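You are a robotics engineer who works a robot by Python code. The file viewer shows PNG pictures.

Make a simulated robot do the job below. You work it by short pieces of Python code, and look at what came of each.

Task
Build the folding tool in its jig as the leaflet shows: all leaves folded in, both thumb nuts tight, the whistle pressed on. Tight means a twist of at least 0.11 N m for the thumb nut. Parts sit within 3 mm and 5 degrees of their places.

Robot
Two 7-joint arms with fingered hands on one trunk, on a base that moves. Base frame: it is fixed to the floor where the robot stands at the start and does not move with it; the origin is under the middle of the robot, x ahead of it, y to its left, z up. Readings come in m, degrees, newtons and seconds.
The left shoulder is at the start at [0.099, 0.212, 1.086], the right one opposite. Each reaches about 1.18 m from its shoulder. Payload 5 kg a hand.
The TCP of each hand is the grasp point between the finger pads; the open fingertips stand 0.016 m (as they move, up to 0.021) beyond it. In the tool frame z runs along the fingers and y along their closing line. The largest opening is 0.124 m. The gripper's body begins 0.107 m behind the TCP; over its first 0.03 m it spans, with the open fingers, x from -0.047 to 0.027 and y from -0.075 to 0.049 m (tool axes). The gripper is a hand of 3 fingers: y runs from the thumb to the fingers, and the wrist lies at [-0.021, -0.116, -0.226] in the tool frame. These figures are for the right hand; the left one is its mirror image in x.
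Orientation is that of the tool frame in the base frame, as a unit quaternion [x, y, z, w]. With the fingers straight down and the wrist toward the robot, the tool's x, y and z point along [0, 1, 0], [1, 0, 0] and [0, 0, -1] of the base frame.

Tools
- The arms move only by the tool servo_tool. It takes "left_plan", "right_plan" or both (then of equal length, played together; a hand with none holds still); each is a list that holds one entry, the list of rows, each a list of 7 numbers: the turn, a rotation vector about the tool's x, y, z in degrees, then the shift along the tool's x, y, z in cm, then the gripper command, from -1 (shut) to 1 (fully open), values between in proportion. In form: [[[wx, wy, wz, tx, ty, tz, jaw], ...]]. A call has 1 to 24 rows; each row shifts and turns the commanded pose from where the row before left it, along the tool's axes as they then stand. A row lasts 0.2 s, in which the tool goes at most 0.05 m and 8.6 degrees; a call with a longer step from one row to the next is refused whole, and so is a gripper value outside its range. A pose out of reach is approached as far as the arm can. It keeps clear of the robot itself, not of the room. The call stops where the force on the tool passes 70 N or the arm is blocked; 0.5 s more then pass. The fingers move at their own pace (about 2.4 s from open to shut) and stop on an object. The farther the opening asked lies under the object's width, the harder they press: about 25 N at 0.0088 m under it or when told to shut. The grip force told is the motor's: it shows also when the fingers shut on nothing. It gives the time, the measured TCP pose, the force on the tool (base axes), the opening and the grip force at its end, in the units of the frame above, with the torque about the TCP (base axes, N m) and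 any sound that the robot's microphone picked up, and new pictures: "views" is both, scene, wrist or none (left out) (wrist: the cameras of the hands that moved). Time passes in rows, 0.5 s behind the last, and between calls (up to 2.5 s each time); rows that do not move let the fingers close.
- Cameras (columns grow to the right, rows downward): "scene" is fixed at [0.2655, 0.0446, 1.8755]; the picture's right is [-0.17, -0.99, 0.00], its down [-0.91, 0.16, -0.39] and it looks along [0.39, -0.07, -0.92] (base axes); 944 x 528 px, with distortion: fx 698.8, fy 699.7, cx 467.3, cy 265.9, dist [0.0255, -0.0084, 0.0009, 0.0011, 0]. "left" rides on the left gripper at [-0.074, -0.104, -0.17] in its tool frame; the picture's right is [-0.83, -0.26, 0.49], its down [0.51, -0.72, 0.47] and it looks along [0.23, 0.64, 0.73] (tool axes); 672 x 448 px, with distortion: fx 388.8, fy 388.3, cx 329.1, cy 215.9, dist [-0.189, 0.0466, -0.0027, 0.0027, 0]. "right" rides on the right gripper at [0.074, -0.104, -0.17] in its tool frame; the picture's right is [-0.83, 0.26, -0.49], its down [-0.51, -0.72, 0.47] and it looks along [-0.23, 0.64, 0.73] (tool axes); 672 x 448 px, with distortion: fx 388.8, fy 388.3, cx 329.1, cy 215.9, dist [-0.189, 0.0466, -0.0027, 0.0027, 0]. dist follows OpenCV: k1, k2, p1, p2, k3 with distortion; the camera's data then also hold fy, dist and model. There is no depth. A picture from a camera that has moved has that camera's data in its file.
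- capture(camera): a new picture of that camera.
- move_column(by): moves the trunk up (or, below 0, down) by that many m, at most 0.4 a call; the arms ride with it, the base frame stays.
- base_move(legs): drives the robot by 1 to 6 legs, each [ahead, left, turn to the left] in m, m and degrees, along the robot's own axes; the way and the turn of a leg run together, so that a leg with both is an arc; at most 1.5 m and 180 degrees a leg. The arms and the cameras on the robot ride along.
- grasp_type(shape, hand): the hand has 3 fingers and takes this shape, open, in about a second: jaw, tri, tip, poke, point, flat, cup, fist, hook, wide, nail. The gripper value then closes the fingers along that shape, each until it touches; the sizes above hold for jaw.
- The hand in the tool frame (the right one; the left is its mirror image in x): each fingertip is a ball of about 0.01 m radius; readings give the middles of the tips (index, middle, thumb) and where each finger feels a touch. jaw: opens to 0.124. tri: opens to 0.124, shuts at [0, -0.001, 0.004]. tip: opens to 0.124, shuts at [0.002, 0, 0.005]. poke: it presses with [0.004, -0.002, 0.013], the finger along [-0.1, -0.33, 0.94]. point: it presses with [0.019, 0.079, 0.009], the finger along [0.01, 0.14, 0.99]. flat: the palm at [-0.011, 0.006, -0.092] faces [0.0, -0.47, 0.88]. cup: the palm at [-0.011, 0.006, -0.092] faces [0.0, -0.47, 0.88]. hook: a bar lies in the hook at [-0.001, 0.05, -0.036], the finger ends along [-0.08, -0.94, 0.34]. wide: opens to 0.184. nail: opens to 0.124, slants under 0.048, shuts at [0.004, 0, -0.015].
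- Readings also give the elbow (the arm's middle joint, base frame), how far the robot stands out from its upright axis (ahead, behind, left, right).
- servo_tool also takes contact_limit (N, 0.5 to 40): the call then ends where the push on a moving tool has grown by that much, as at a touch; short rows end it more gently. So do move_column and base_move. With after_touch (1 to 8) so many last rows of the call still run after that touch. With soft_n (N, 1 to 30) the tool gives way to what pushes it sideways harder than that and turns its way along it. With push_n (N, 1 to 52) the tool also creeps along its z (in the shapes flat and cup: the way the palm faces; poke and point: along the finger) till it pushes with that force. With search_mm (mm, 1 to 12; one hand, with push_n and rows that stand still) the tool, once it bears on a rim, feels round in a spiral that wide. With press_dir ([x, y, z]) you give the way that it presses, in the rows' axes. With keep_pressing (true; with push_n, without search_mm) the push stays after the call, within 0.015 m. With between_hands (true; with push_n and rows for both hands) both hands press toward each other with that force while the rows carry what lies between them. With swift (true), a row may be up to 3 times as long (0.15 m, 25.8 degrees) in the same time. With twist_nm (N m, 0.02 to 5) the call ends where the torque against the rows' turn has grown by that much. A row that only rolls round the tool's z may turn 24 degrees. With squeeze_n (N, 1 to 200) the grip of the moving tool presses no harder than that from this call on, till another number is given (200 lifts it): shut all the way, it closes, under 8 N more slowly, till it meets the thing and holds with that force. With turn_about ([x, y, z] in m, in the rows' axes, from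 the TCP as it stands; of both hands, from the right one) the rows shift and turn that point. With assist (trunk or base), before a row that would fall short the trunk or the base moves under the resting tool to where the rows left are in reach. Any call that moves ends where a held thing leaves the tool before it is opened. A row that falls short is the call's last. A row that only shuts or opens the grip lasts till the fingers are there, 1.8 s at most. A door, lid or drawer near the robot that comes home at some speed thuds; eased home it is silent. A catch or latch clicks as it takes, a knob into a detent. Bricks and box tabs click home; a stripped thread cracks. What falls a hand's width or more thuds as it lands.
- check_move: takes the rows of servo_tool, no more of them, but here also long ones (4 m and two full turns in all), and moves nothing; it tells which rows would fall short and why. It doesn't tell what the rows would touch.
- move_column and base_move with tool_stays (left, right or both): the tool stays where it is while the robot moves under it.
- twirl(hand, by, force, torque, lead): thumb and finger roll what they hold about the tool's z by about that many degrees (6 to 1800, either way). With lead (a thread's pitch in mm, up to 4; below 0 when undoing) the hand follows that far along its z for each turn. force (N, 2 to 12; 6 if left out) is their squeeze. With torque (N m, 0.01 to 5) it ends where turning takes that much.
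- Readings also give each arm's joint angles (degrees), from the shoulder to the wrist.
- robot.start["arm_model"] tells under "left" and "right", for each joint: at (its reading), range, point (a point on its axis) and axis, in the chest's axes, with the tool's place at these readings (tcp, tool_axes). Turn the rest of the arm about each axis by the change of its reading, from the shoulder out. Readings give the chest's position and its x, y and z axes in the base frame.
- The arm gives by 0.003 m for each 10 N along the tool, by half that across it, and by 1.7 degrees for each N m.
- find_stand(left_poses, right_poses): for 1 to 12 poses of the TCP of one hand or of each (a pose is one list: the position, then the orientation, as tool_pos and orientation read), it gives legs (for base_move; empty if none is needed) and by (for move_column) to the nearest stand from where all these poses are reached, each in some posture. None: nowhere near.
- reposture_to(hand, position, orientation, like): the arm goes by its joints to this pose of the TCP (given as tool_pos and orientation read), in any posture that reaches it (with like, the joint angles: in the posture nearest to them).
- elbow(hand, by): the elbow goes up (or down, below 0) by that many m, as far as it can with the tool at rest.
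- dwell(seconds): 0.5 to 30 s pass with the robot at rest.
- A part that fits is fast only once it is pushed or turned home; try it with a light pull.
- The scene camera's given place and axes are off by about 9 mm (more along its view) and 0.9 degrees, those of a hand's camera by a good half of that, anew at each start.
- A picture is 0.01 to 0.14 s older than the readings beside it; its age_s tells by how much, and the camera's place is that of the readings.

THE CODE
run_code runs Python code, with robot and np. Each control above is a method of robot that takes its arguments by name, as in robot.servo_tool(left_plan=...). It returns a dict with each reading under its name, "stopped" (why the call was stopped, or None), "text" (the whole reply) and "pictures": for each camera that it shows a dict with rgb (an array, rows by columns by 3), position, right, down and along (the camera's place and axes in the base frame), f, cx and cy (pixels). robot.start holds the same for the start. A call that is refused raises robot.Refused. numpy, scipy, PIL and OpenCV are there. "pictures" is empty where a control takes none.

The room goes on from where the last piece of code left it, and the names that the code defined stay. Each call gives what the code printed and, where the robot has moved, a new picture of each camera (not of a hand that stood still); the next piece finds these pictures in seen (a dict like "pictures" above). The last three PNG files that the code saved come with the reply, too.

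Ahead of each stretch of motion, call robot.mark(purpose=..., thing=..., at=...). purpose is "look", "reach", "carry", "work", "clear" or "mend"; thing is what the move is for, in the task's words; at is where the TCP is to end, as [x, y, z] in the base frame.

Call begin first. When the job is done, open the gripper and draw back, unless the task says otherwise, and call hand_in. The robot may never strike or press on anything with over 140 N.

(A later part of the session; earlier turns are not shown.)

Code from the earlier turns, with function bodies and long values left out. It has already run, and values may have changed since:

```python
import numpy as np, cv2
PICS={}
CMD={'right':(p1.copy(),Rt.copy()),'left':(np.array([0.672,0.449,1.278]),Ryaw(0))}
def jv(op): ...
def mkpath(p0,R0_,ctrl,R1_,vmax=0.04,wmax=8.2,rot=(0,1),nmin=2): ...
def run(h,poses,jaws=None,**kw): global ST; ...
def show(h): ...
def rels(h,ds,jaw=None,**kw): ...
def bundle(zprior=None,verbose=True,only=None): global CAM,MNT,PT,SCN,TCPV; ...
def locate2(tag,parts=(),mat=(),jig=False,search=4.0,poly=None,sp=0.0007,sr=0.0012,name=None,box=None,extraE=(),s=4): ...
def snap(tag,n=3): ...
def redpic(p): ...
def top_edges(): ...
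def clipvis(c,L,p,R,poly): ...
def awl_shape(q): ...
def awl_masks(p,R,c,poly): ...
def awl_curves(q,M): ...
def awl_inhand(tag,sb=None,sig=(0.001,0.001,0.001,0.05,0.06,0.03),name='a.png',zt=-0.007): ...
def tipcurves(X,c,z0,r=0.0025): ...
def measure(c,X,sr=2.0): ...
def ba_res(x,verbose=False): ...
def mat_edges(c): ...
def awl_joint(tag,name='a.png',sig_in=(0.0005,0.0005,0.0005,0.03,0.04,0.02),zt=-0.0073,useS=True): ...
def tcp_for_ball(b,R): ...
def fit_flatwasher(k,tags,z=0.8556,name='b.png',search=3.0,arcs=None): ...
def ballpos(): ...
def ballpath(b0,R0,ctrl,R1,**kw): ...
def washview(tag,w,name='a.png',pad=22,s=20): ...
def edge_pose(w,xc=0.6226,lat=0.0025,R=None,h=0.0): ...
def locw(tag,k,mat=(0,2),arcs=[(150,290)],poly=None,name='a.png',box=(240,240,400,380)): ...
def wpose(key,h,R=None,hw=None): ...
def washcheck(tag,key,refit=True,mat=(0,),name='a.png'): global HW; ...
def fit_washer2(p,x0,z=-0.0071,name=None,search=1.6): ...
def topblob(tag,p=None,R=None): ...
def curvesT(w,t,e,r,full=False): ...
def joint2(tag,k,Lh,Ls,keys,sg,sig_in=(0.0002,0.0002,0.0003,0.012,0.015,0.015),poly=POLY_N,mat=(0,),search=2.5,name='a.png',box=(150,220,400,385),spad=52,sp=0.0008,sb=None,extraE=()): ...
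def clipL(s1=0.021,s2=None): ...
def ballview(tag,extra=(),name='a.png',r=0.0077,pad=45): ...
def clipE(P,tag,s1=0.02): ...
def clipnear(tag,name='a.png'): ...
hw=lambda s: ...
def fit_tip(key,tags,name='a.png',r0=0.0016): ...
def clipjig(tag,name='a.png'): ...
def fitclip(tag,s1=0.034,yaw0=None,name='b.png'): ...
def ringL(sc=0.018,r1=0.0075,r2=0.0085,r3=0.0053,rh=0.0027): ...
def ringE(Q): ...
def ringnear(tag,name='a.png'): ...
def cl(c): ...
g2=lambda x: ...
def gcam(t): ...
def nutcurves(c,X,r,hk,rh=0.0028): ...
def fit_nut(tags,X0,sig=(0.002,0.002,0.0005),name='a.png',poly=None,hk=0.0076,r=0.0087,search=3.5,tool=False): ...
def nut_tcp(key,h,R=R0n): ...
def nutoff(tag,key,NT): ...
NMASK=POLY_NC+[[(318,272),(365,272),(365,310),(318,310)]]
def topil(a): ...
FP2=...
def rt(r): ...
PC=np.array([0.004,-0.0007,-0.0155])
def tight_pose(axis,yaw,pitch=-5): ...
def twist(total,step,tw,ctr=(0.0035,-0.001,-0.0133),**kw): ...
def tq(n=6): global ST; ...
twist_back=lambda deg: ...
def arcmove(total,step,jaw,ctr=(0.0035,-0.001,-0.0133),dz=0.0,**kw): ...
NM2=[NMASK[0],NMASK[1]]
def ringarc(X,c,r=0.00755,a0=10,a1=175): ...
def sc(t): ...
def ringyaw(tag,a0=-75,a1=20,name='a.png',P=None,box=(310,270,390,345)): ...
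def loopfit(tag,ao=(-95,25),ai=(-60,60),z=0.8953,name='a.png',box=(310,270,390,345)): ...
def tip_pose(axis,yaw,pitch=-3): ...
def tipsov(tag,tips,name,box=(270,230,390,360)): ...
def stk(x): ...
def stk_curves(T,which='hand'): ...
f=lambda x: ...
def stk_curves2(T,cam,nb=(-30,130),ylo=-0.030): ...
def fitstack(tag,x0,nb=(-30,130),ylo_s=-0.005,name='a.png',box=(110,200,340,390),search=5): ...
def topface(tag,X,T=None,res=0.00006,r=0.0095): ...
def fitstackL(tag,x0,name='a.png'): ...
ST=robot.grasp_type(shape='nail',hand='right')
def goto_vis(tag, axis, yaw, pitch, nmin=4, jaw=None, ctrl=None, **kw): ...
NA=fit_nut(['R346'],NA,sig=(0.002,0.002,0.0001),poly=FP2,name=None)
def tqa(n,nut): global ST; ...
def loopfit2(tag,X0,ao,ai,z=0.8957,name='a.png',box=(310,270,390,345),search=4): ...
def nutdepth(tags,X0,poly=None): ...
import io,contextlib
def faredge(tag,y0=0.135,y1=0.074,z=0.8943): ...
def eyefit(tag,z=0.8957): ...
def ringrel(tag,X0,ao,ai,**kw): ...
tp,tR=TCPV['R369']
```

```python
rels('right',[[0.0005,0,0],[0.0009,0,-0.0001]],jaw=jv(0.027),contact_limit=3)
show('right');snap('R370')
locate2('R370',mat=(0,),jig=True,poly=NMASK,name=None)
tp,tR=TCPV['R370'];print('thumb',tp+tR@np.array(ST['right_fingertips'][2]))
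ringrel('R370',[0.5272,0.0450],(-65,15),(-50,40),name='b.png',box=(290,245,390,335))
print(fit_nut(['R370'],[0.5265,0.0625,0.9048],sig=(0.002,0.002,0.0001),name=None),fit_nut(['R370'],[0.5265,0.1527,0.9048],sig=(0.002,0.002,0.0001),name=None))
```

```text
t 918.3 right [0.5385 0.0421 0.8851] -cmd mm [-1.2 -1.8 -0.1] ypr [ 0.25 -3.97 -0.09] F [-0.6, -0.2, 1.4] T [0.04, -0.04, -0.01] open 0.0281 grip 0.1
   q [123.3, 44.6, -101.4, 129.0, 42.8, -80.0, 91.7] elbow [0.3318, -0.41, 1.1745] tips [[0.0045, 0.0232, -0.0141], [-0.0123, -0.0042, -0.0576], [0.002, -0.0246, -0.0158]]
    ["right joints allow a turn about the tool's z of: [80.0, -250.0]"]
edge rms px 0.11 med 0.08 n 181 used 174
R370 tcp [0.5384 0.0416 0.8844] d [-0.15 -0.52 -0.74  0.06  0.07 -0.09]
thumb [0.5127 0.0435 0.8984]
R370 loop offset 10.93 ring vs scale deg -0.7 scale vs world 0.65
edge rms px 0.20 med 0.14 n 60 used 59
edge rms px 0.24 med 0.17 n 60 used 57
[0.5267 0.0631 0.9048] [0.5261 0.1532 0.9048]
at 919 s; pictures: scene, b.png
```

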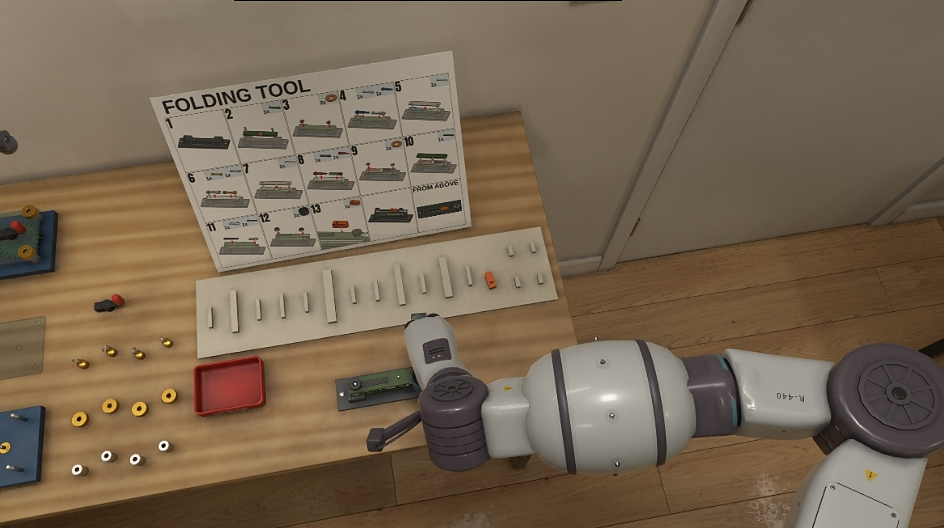

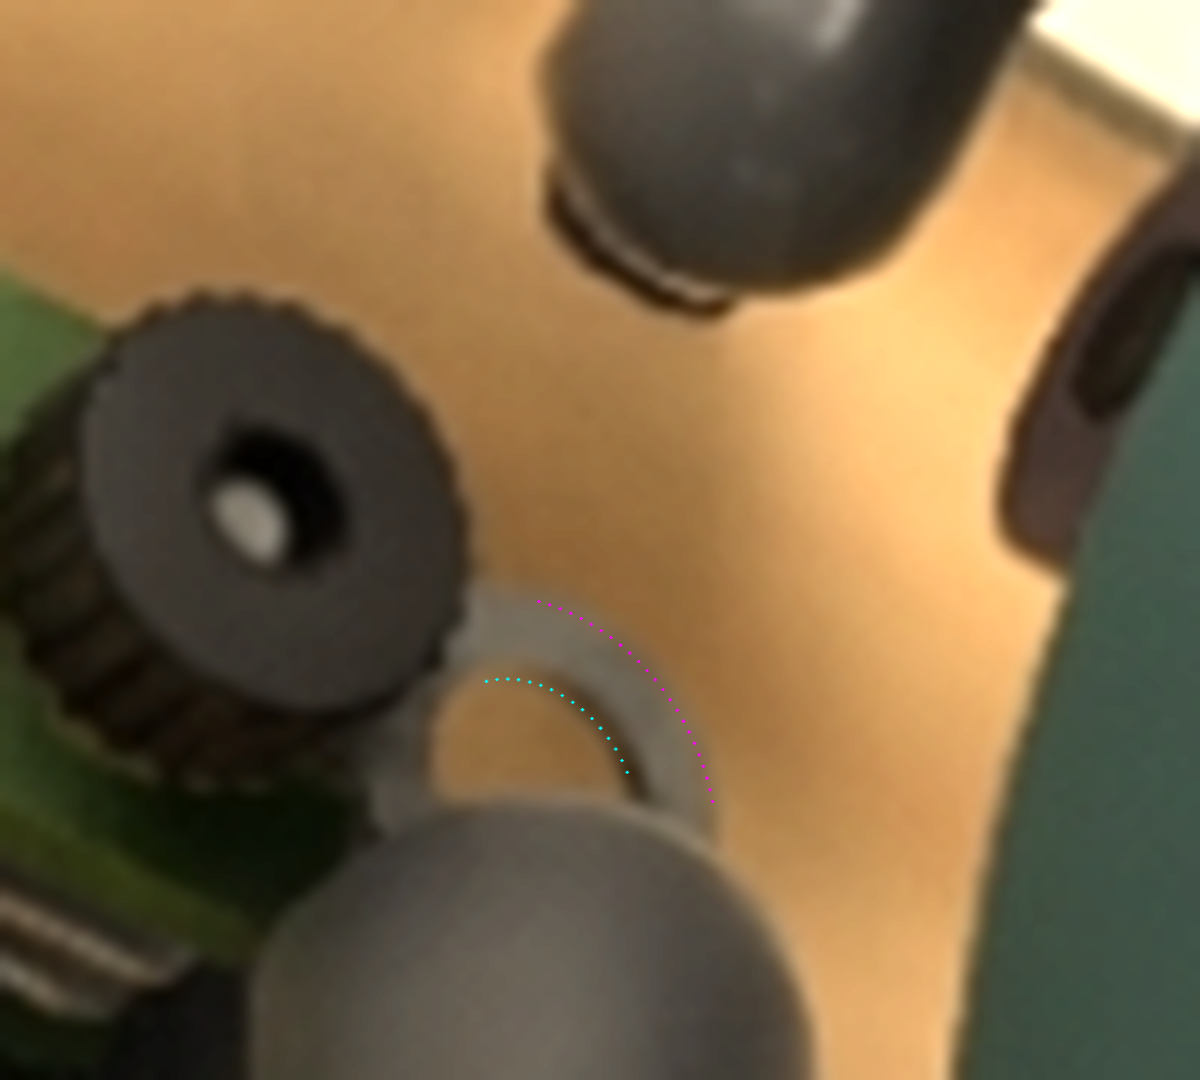

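```python
tp,tR=TCPV['R370'];p0=CMD['right'][0];R0_=CMD['right'][1]
pt,Rr=tight_pose([0.5267,0.0630,0.9060],20,-4);pe=p0+(pt-tp)
pre=[(p0,R0_),(p0+[0.0006,0,0],R0_),(p0+[0.0006,0,0],R0_),(p0+[-0.001,0,0],R0_),(p0+[-0.0045,0,0.0002],R0_)]
p1=p0+[-0.0075,0,0.001]
ps=mkpath(p1,R0_,[p1+[-0.001,0,0.009],p1+[-0.001,0.002,0.010],pe+[0,-0.008,0.004],pe],Rr,0.005,5,(0.45,1))
ps=pre+ps;print(np.array([p for p,_ in ps])-p0)
robot.mark(purpose='reach',thing='thumb nut',at=list(map(float,pe)))
run('right',ps,[jv(0.027)]*(len(ps)-3)+[jv(0.022)]*2)
show('right');snap('R371')
locate2('R371',mat=(0,),jig=True,poly=NMASK,name=None)
NB=fit_nut(['R371'],[0.5267,0.063,0.9048],sig=(0.002,0.002,0.0001),poly=FP2,name=None);print('nut',NB)
print('pinch centre visual',TCPV['R371'][0]+TCPV['R371'][1]@PC)
ringrel('R371',[0.5272,0.0450],(-40,35),(-80,30),name='b.png')
```

```text
[[ 0.      0.      0.    ]
 [ 0.0006  0.      0.    ]
 [ 0.0006  0.      0.    ]
 [-0.001   0.      0.    ]
 [-0.0045  0.      0.0002]
 [-0.0075  0.      0.001 ]
 [-0.0076  0.      0.0017]
 [-0.0078  0.0001  0.0037]
 [-0.0082  0.0008  0.007 ]
 [-0.0085  0.0041  0.0096]
 [-0.0086  0.0084  0.0095]
 [-0.0086  0.0125  0.0085]
 [-0.0086  0.0158  0.0074]
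 [-0.0086  0.0176  0.0065]
 [-0.0086  0.0183  0.0062]]
t 922.9 right [0.5311 0.061  0.8897] -cmd mm [-0.  -1.1 -1.8] ypr [19.64 -3.89 -0.34] F [-0.6, -0.1, -0.6] T [-0.01, 0.02, 0.02] open 0.0212 grip 0.1
   q [124.9, 47.4, -102.2, 129.1, 45.5, -65.4, 74.0] elbow [0.3168, -0.4313, 1.1806] tips [[0.0042, 0.021, -0.0145], [-0.0135, -0.0037, -0.0562], [0.0027, -0.022, -0.0165]]
    ["right joints allow a turn about the tool's z of: [100.0, -230.0]"]
edge rms px 0.14 med 0.09 n 159 used 153
R371 tcp [0.5309 0.0603 0.89  ] d [-0.16 -0.67  0.31  0.02 -0.02  0.01]
edge rms px 0.17 med 0.13 n 46 used 44
nut [0.5261 0.0631 0.9048]
pinch centre visual [0.5279 0.0636 0.9054]
R371 loop offset 9.74 ring vs scale deg 3.0 scale vs world -0.04
at 923 s; pictures: scene, right, b.png
```

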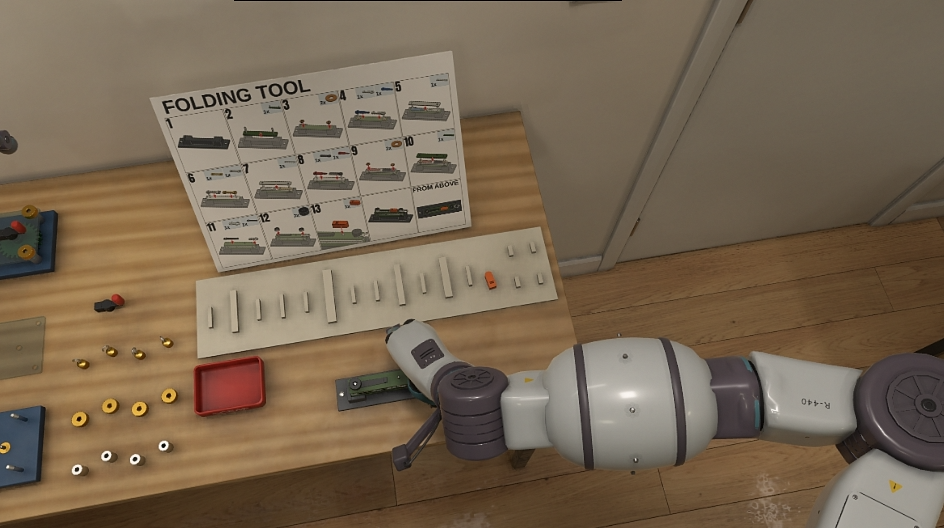

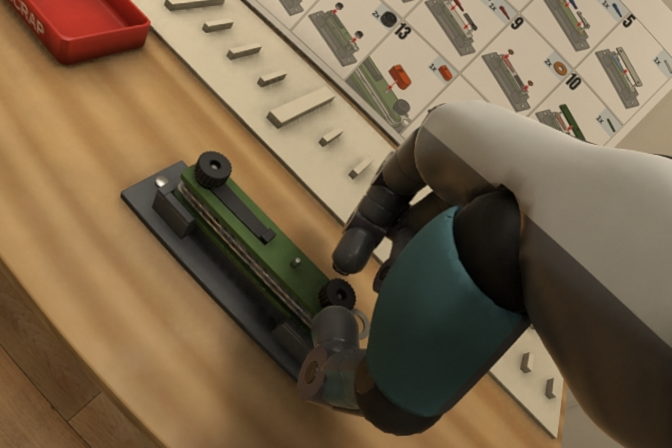

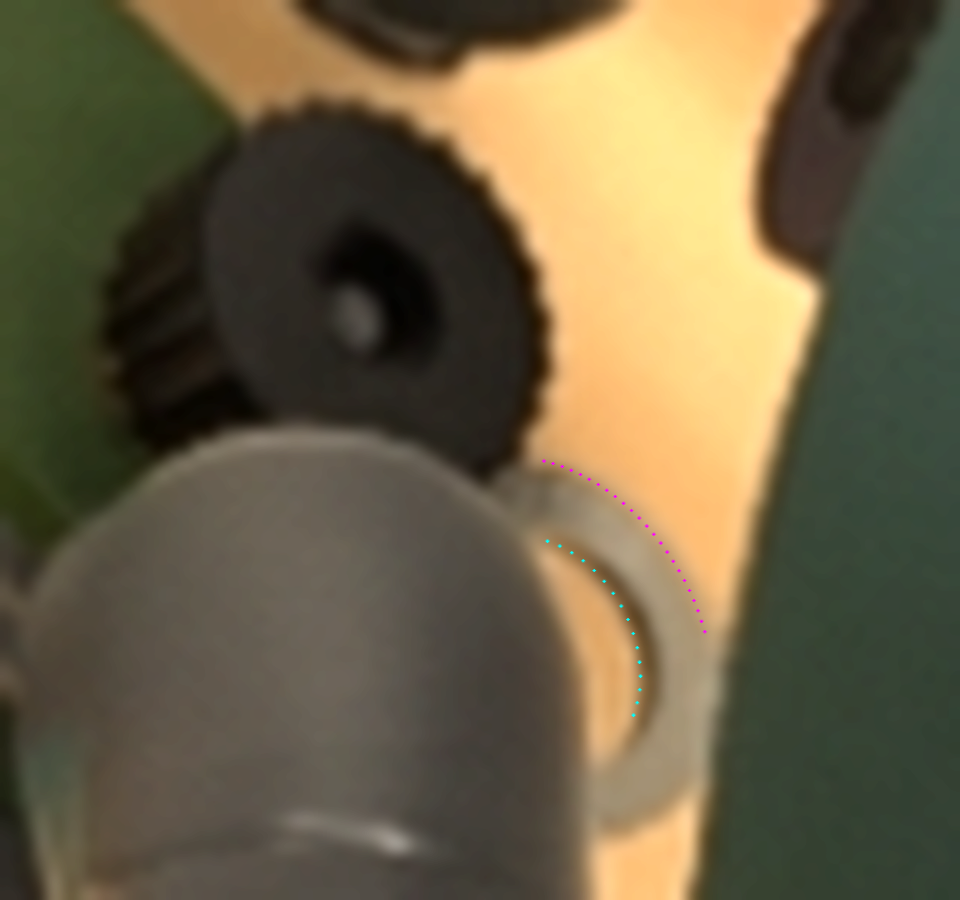

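```python
import inspect
snap('R372')
tp,tR,_=locate2('R372',mat=(0,),jig=True,poly=NM2,name='a.png')
print(tp+tR@PC)
show('right')
topil(PICS['R372']['rgb']).resize((1344,896)).save('b.png') if False else None
from PIL import Image
Image.fromarray(np.clip(PICS['R372']['rgb'],0,255).astype(np.uint8)).resize((1344,896),Image.BICUBIC).save('b.png')
```

```text
edge rms px 0.14 med 0.09 n 159 used 154
R372 tcp [0.5309 0.0603 0.89  ] d [-0.15 -0.71  0.31  0.04 -0.01  0.  ]
[0.5279 0.0636 0.9054]
t 922.9 right [0.5311 0.061  0.8897] -cmd mm [-0.  -1.1 -1.8] ypr [19.64 -3.89 -0.34] F [-0.6, -0.1, -0.6] T [-0.01, 0.02, 0.02] open 0.0212 grip 0.1
   q [124.9, 47.4, -102.2, 129.1, 45.5, -65.4, 74.0] elbow [0.3168, -0.4313, 1.1806] tips [[0.0042, 0.021, -0.0145], [-0.0135, -0.0037, -0.0562], [0.0027, -0.022, -0.0165]]
    ["right joints allow a turn about the tool's z of: [100.0, -230.0]"]
at 923 s; pictures: a.png, b.png
```

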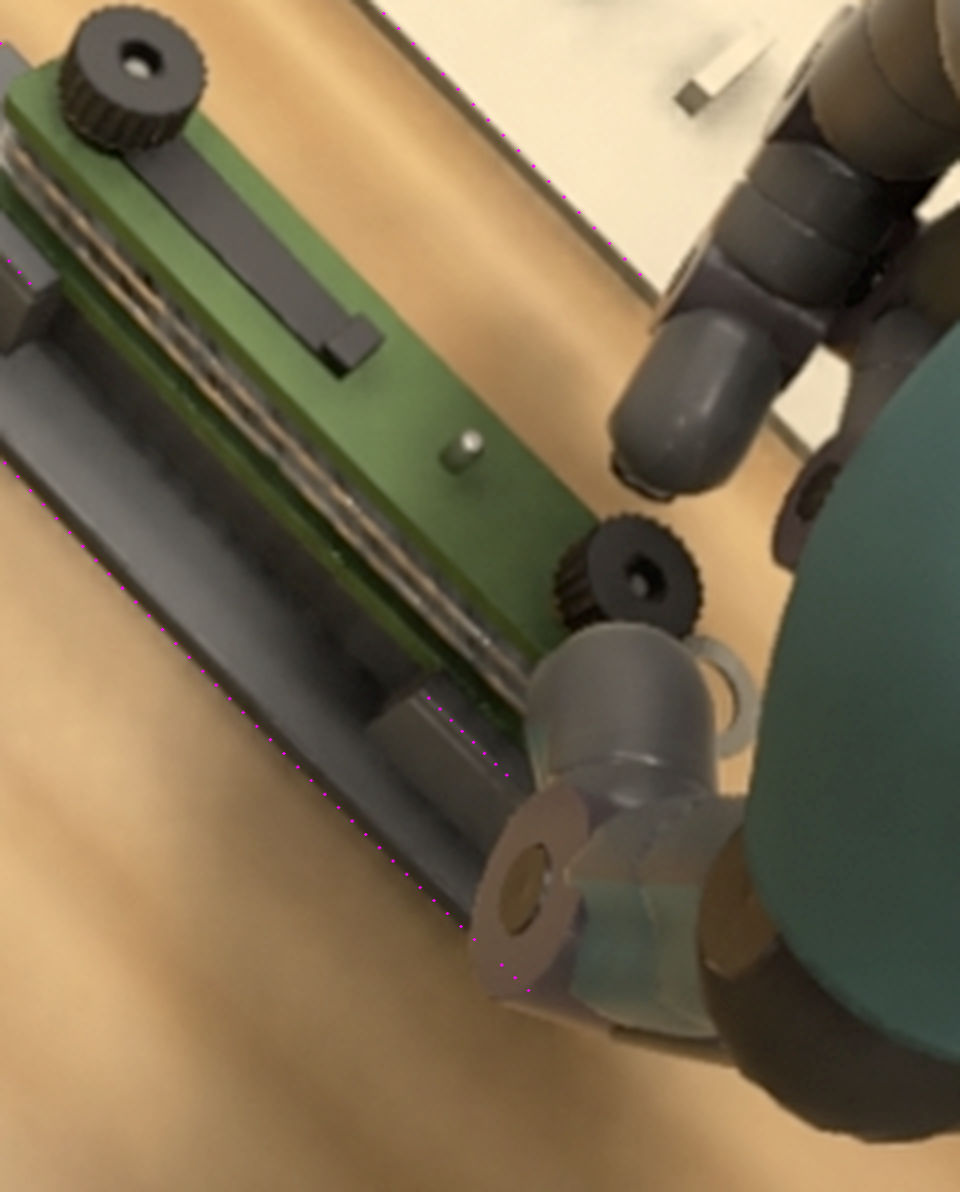

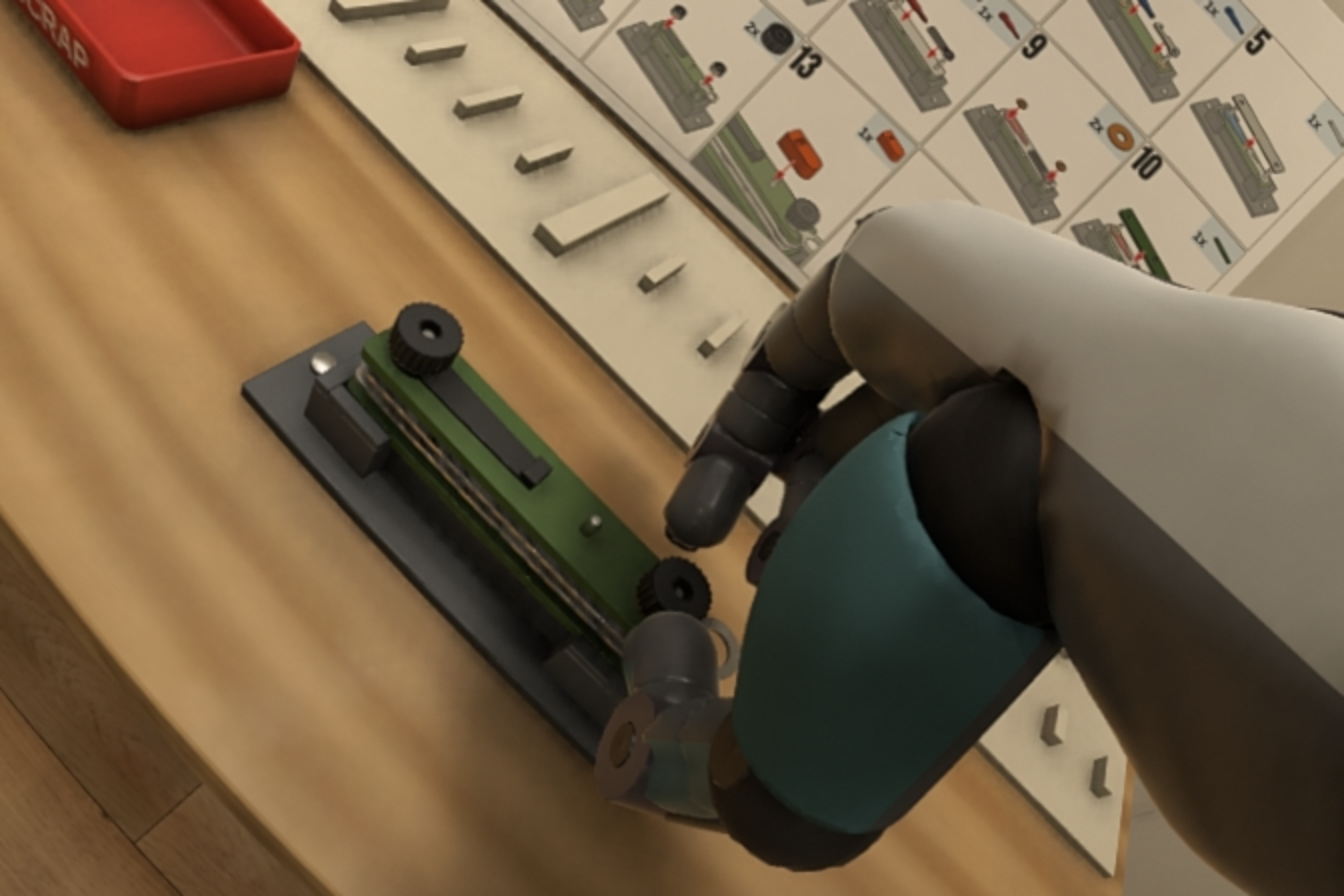

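```python
robot.mark(purpose='reach',thing='thumb nut',at=[0.5293,0.0603,0.8905])
rels('right',[(-0.0008,-0.0002,0.0002),(-0.0016,-0.0004,0.0004)])
snap('R373')
tp,tR,_=locate2('R373',mat=(0,),jig=True,poly=NM2)
print(tp+tR@PC)
show('right')
```

```text
edge rms px 0.15 med 0.10 n 157 used 152
R373 tcp [0.5291 0.0587 0.8903] d [-0.06  0.02 -0.68  0.09  0.04 -0.07]
[0.5261 0.062  0.9057]
t 923.7 right [0.5292 0.0587 0.891 ] -cmd mm [-0.3 -3.  -0.9] ypr [20.22 -3.95 -0.46] F [0.7, -0.1, -0.4] T [0.0, -0.01, 0.02] open 0.0217 grip 0.1
   q [124.8, 47.8, -102.2, 129.3, 45.5, -65.0, 73.6] elbow [0.3143, -0.4314, 1.1785] tips [[0.0048, 0.0209, -0.0141], [-0.0135, -0.0037, -0.0562], [0.0037, -0.0215, -0.0169]]
    ["right joints allow a turn about the tool's z of: [100.0, -230.0]"]
at 924 s; pictures: scene
```

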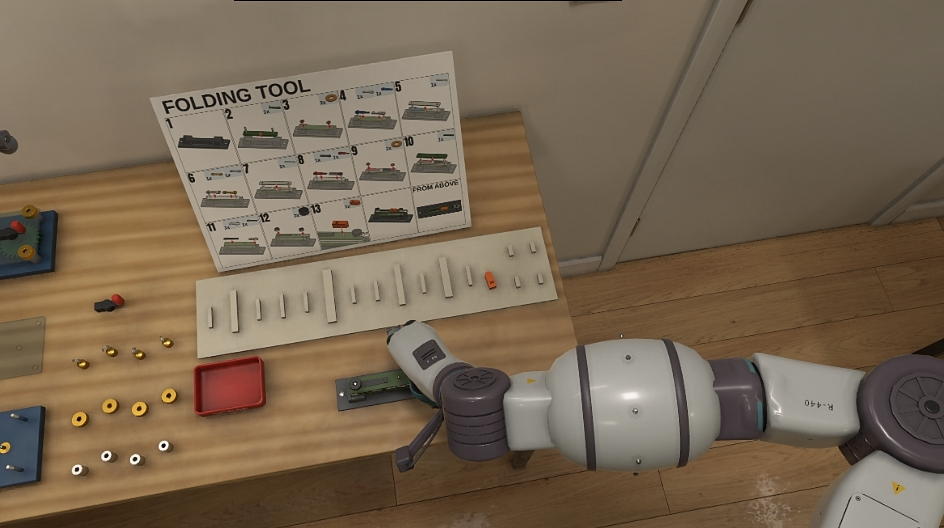

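```python
robot.mark(purpose='work',thing='thumb nut',at=[0.5292,0.0598,0.8905])
rels('right',[(0,0.0005,0.0001),(0,0.001,0.0002),(0,0.001,0.0002),(0,0.001,0.0002)],jaw=[jv(0.0195),jv(0.0195),-1,-1],squeeze_n=7)
show('right')
snap('R374')
tp,tR,_=locate2('R374',mat=(0,),jig=True,poly=NM2,name='a.png')
print(tp+tR@PC)
```

```text
t 925.8 right [0.5299 0.0613 0.8907] -cmd mm [ 0.4 -1.4 -1.4] ypr [20.15 -3.82 -0.27] F [-0.2, -0.2, -0.1] T [-0.01, -0.05, 0.01] open 0.0119 grip 4.0
   q [125.3, 47.4, -102.8, 129.2, 45.5, -64.8, 74.1] elbow [0.3177, -0.4283, 1.181] tips [[0.0053, 0.0135, -0.0146], [-0.013, -0.0043, -0.0648], [0.0039, -0.0184, -0.0168]]
    ['left_mean force: [0.1, 0.15, 0.07]', 'right_mean force: [-0.16, -0.33, 0.17]', 'right_touch: [[0.0038, 0.0069, -0.0142], -, [0.0039, -0.0095, -0.0163]]', "right joints allow a turn about the tool's z of: [100.0, -230.0]"]
edge rms px 0.13 med 0.07 n 158 used 153
R374 tcp [0.5293 0.0607 0.89  ] d [-0.57 -0.59 -0.68  0.01 -0.01 -0.01]
[0.5263 0.0639 0.9054]
at 926 s; pictures: scene, right, a.png
```

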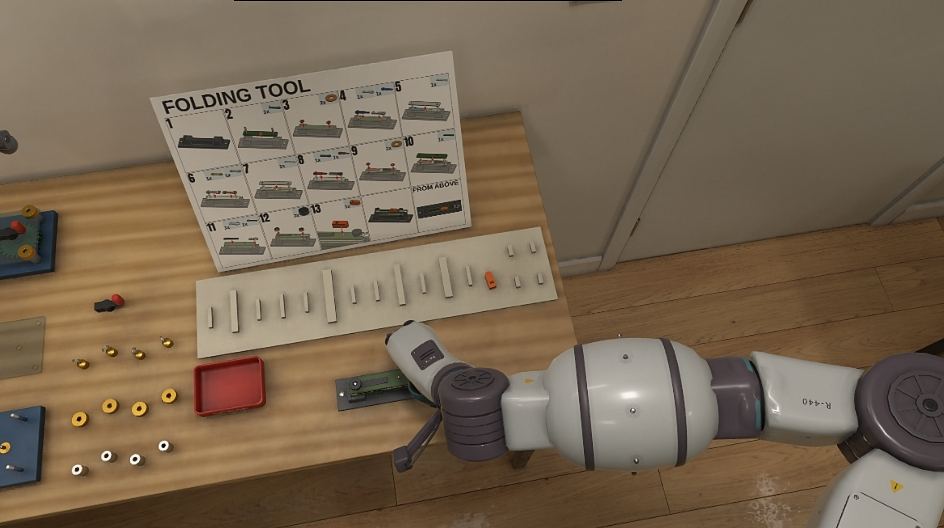

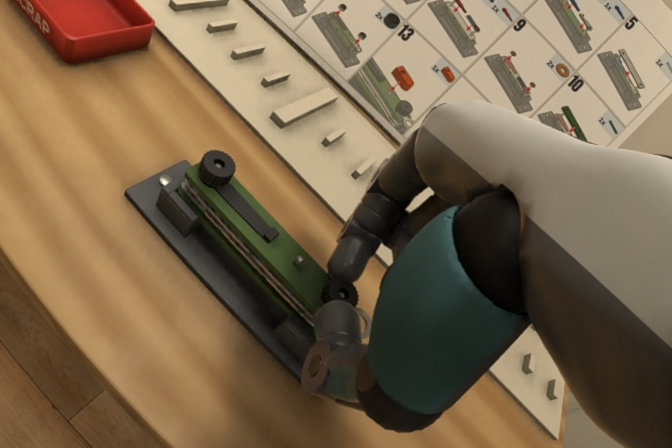

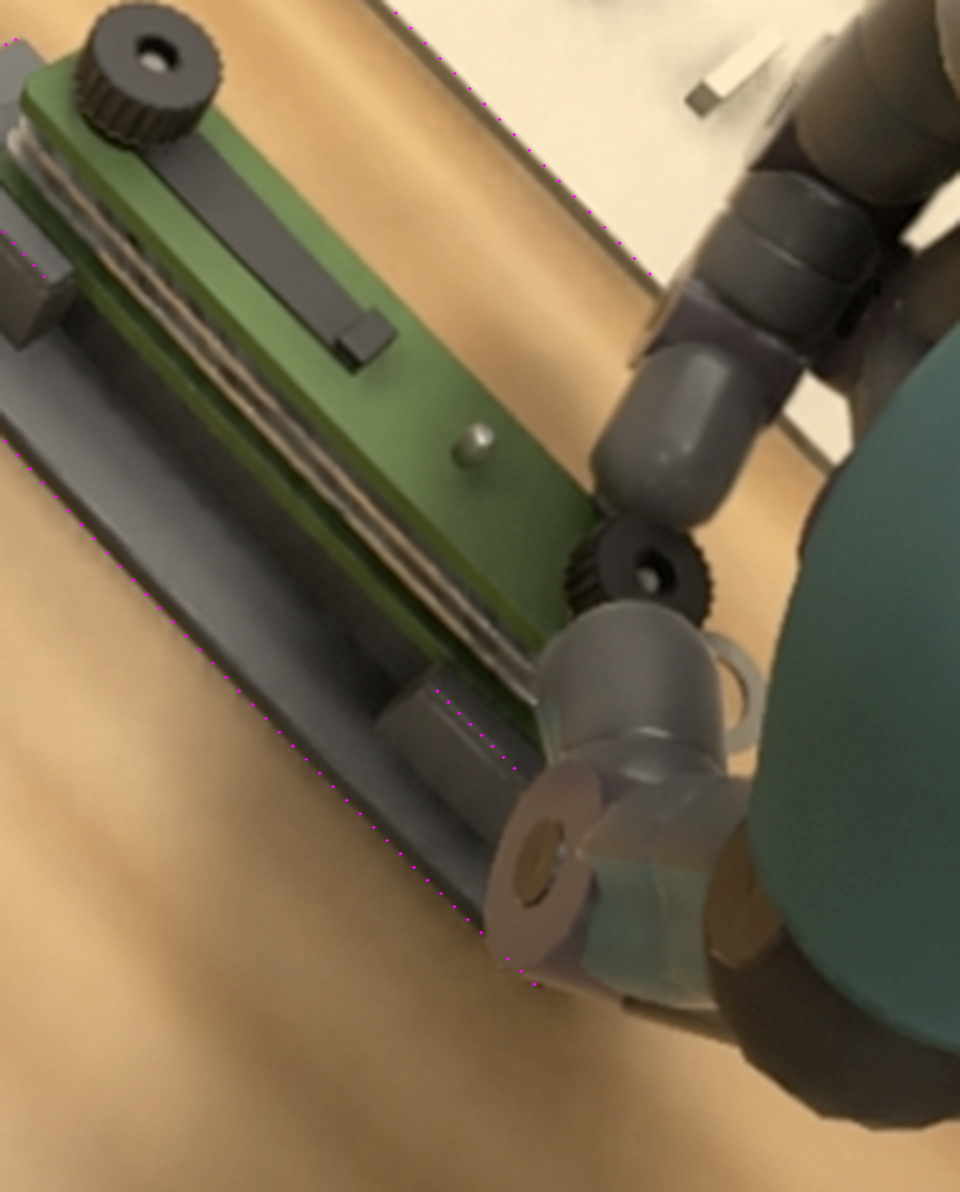

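```python
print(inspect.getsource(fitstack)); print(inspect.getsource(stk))
for t in ['R372','R373','R374']:
    X=fit_nut([t],NA,name=None); print(t,'nut a',X.round(4))
    X=fit_nut([t],NB,name='a.png',poly=[NM2] if np.ndim(NM2)==2 else NM2); print(t,'nut b',X.round(4))
```

```text
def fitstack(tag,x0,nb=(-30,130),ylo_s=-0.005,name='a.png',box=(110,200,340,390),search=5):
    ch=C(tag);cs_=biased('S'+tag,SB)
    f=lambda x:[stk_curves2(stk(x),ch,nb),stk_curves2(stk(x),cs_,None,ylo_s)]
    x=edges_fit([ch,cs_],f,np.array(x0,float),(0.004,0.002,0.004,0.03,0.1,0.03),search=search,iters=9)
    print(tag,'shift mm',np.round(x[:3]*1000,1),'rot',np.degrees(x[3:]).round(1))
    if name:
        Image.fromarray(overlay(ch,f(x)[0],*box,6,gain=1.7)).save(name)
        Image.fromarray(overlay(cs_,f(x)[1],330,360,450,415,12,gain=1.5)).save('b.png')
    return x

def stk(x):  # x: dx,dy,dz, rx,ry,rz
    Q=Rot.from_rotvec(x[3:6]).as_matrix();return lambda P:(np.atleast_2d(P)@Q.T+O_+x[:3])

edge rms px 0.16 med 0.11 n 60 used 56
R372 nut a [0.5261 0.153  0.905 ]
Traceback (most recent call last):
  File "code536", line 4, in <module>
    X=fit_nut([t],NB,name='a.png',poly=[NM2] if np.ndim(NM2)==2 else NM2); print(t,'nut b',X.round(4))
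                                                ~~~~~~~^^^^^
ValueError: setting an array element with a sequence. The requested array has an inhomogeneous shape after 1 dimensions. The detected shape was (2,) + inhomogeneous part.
at 926 s; pictures: none, as the robot has not moved
```

```python
for t in ['R372','R373','R374']:
    X=fit_nut([t],NA,name=None); print(t,'nut a',X.round(4))
    with contextlib.redirect_stdout(io.StringIO()): e,s=faredge(t,y1=0.078)
    print(' far edge',e,np.degrees(s))
fitstack('R374',np.zeros(6),box=(180,140,400,380))
```

```text
edge rms px 0.16 med 0.11 n 60 used 56
R372 nut a [0.5261 0.153  0.905 ]
 far edge 0.5365587480224115 0.0415980107318359
edge rms px 0.18 med 0.12 n 60 used 56
R373 nut a [0.5261 0.153  0.905 ]
 far edge 0.5366662792324065 -0.017888687345484607
edge rms px 0.17 med 0.10 n 60 used 55
R374 nut a [0.5262 0.1529 0.905 ]
 far edge 0.5367382509770847 0.02349534784344941
edge rms px 0.26 med 0.18 n 186 used 147
R374 shift mm [-0.2  0.2  0.1] rot [-0.2  1.6 -0.3]
at 926 s; pictures: a.png, b.png
```

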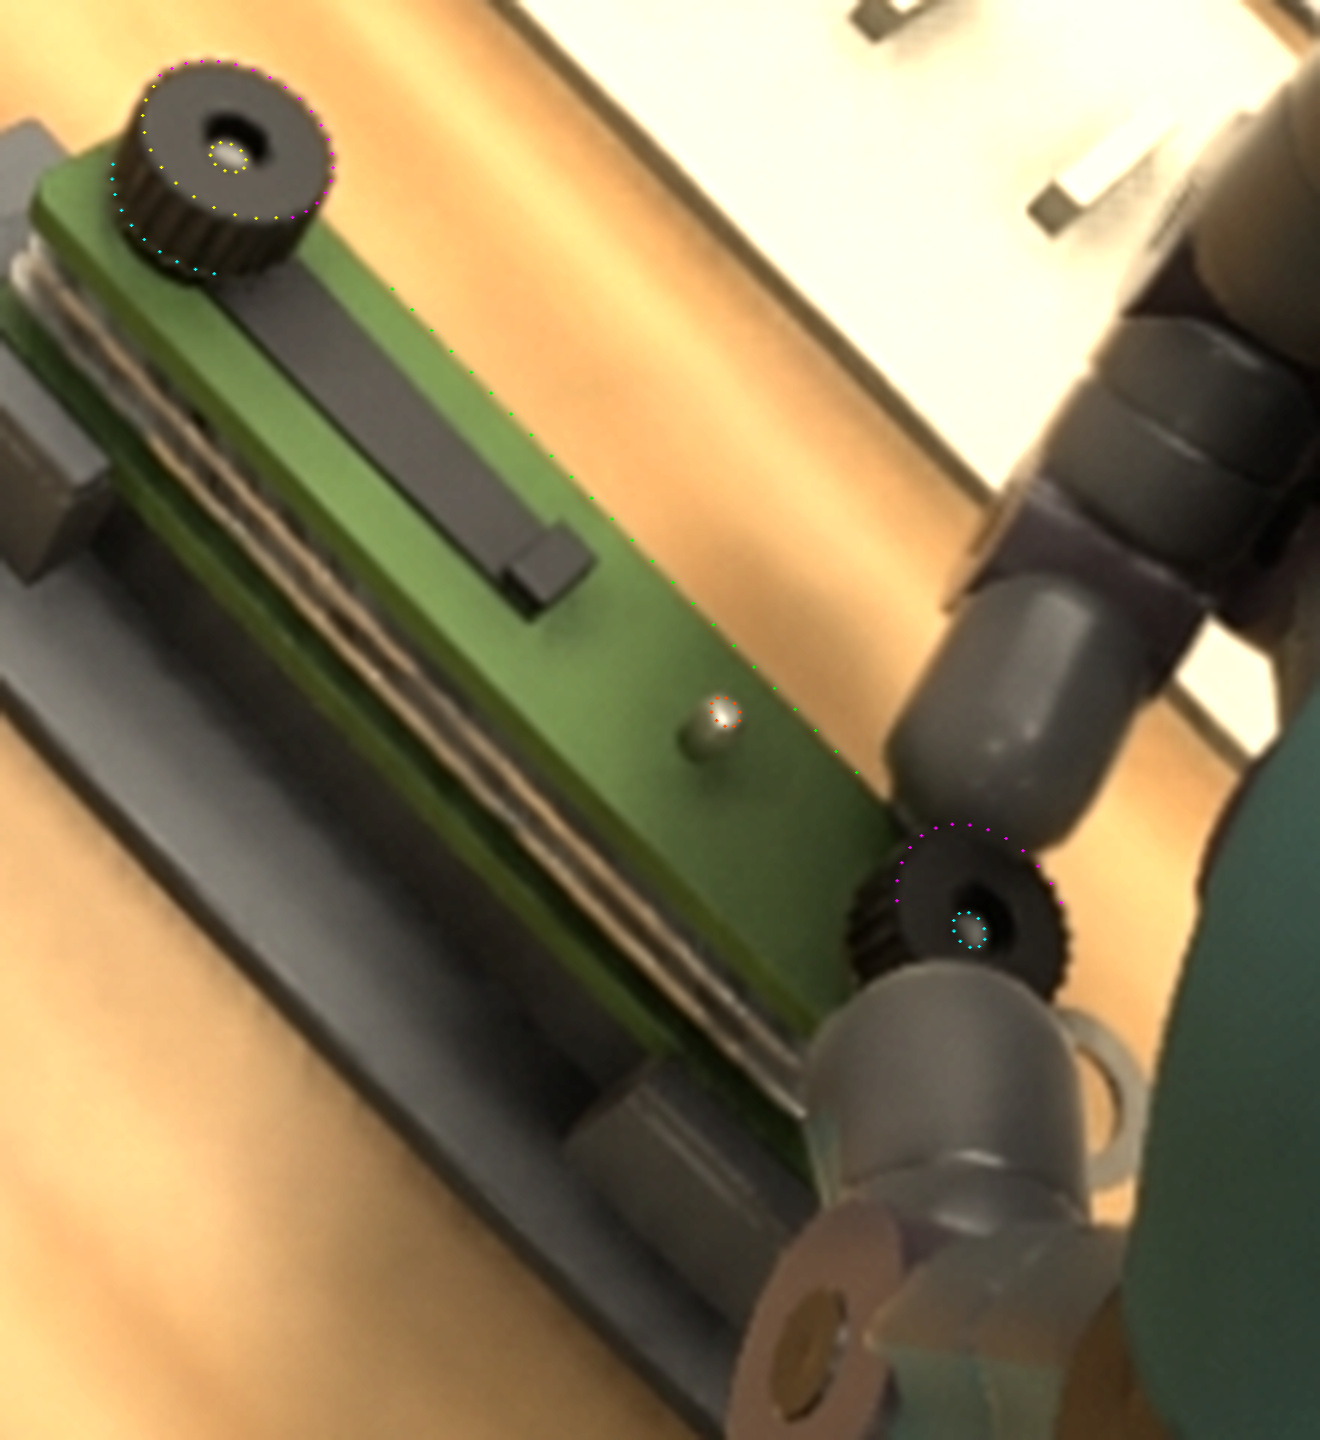

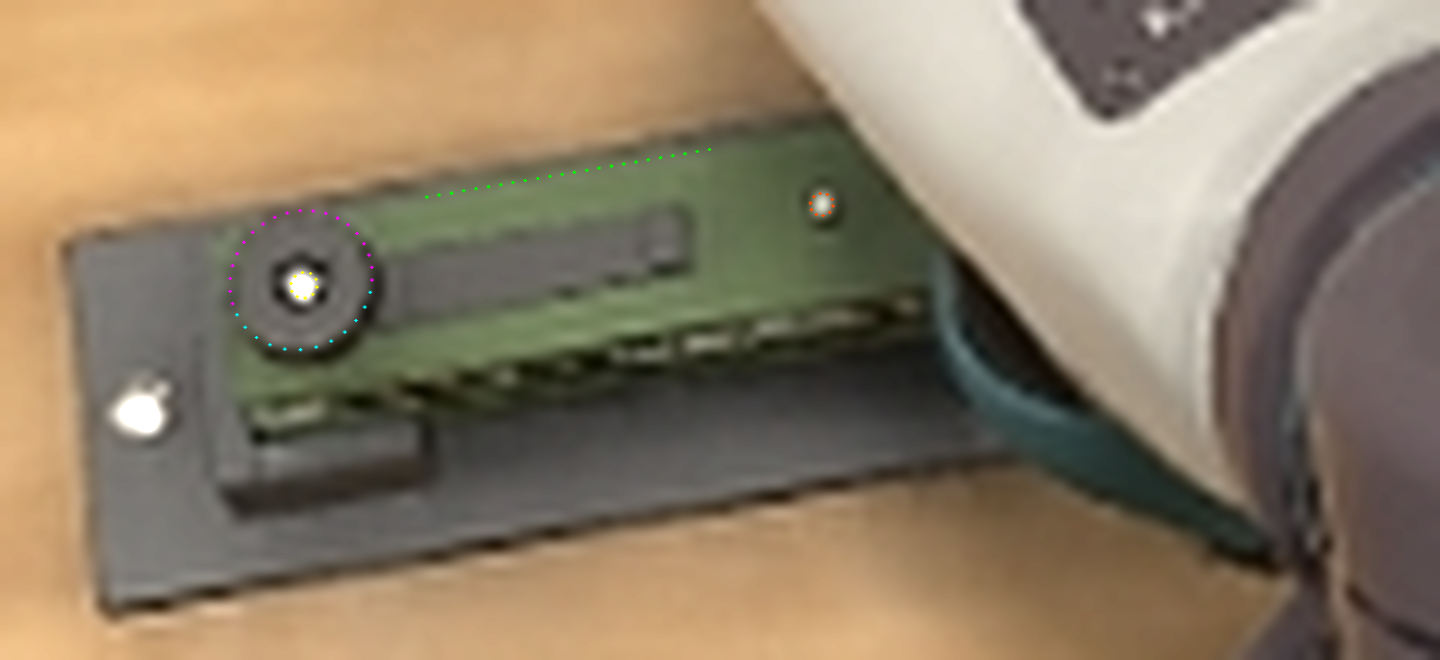

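```python
rels('right',[(0,0,0)]*3,jaw=-1,squeeze_n=19)
show('right')
snap('R375')
tp,tR,_=locate2('R375',mat=(0,),jig=True,poly=NM2,name='a.png')
print(tp+tR@PC)
print(fit_nut(['R375'],NA,name=None))
```

```text
t 926.8 right [0.5303 0.061  0.8909] -cmd mm [ 0.8 -1.7 -1.2] ypr [20.21 -3.98 -0.3 ] F [-0.7, -0.1, -0.1] T [0.03, -0.06, 0.01] open 0.01 grip 13.6
   q [125.3, 47.5, -102.8, 129.2, 45.5, -64.8, 74.0] elbow [0.3144, -0.4286, 1.1839] tips [[0.0066, 0.0136, -0.0135], [-0.0134, -0.0034, -0.0702], [0.0019, -0.0186, -0.0167]]
    ['left_mean force: [0.11, -0.03, -0.48]', 'right_mean force: [0.18, -0.17, 0.13]', 'right_touch: [[0.0026, 0.0067, -0.0111], -, [0.0034, -0.0099, -0.0144]]', "right joints allow a turn about the tool's z of: [100.0, -230.0]"]
edge rms px 0.13 med 0.07 n 158 used 156
R375 tcp [0.5298 0.0604 0.8901] d [-0.54 -0.57 -0.77  0.04  0.01 -0.05]
[0.5267 0.0636 0.9055]
edge rms px 0.15 med 0.11 n 60 used 53
[0.5268 0.1532 0.9048]
at 927 s; pictures: scene, a.png
```

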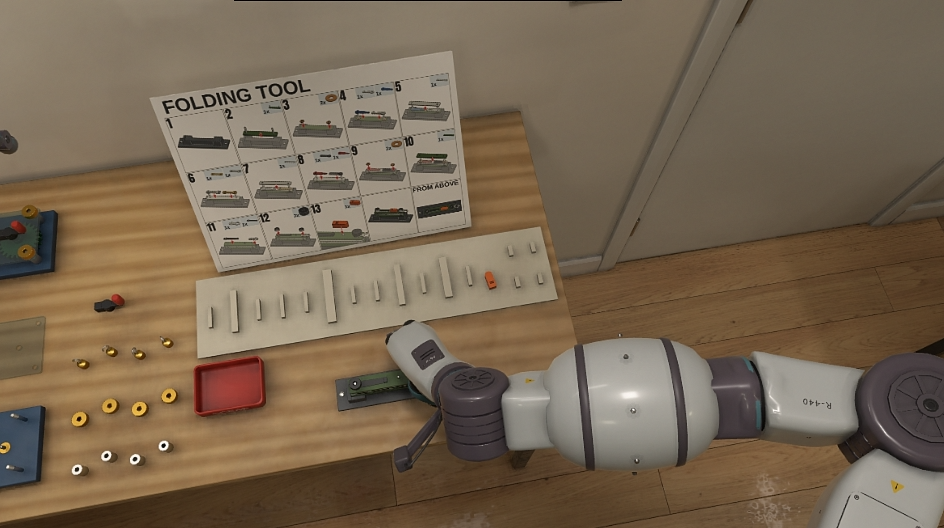

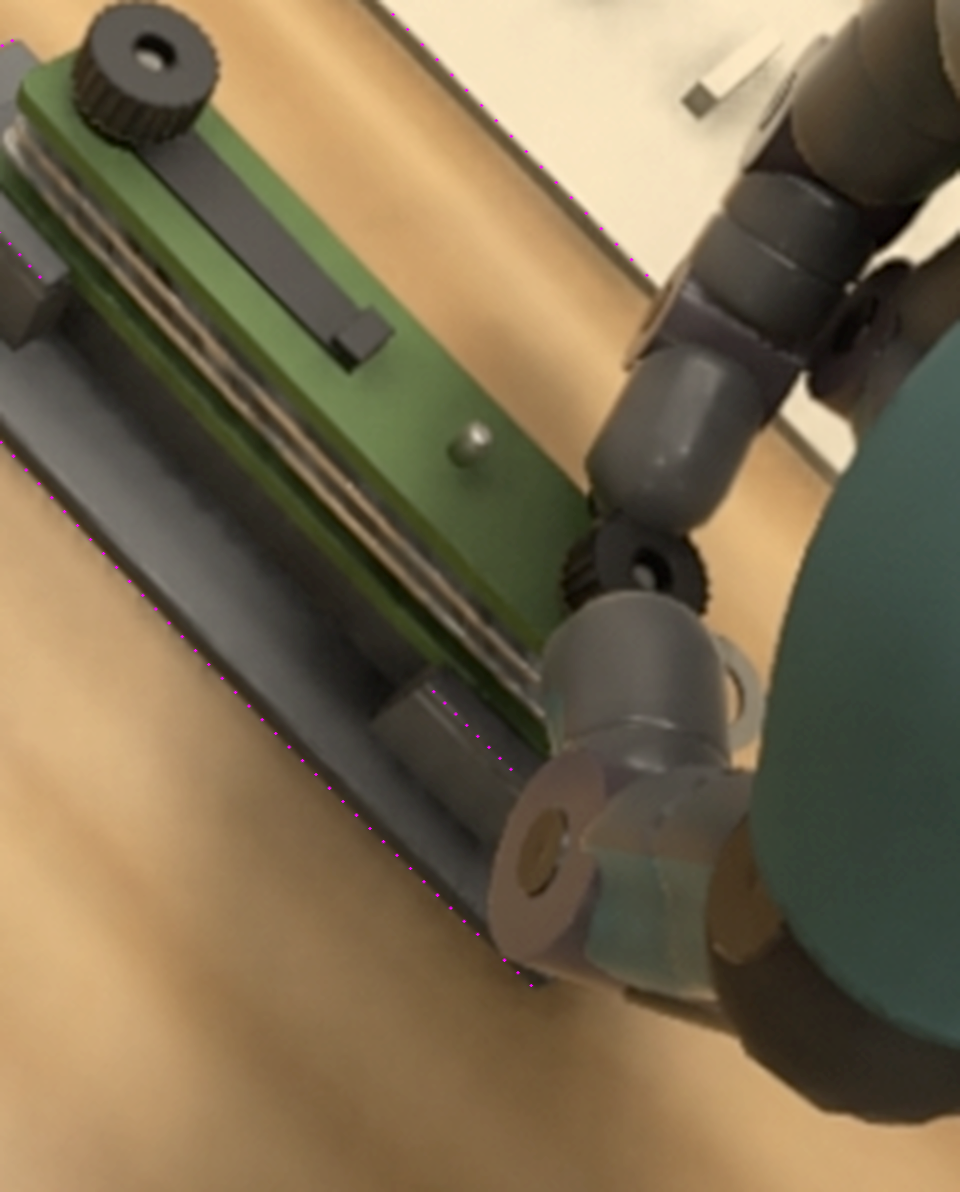

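```python
twist(24,2.0,0.16,ctr=(0.004,-0.0012,-0.014))
show('right')
tqa(4,NB)
snap('R376')
tp,tR,_=locate2('R376',mat=(0,),jig=True,poly=NM2,name='a.png')
print(tp+tR@PC)
print(fit_nut(['R376'],NA,name=None))
```

```text
t 930.2 right [0.5285 0.0621 0.8912] -cmd mm [ 0.5  0.5 -0.9] ypr [-4.06 -4.06 -0.02] F [0.9, 4.0, 2.6] T [-0.1, -0.06, 0.04] open 0.0086 grip 19.0
   q [123.1, 41.0, -100.5, 129.6, 43.3, -85.8, 97.5] elbow [0.353, -0.3872, 1.1728] tips [[0.005, 0.0134, -0.0141], [-0.0127, -0.0021, -0.0706], [0.0031, -0.0163, -0.0172]]
    ['right_touch: [[0.0024, 0.0074, -0.0096], -, [0.0023, -0.0083, -0.0139]]', "right joints allow a turn about the tool's z of: [80.0, -260.0]"]
Tz [ 0.02  0.03  0.02 -0.02] about nut axis 0.022 +- 0.013 F [1.06 3.83 1.58] touch [[0.0024, 0.0071, -0.009], None, [0.0019, -0.009, -0.0143]]
edge rms px 0.11 med 0.07 n 174 used 171
R376 tcp [0.5284 0.0609 0.8908] d [-0.54 -0.06 -0.79 -0.02  0.06  0.01]
[0.5268 0.0651 0.9062]
edge rms px 0.24 med 0.16 n 60 used 56
[0.5267 0.1523 0.9047]
at 933 s; pictures: scene, right, a.png
```

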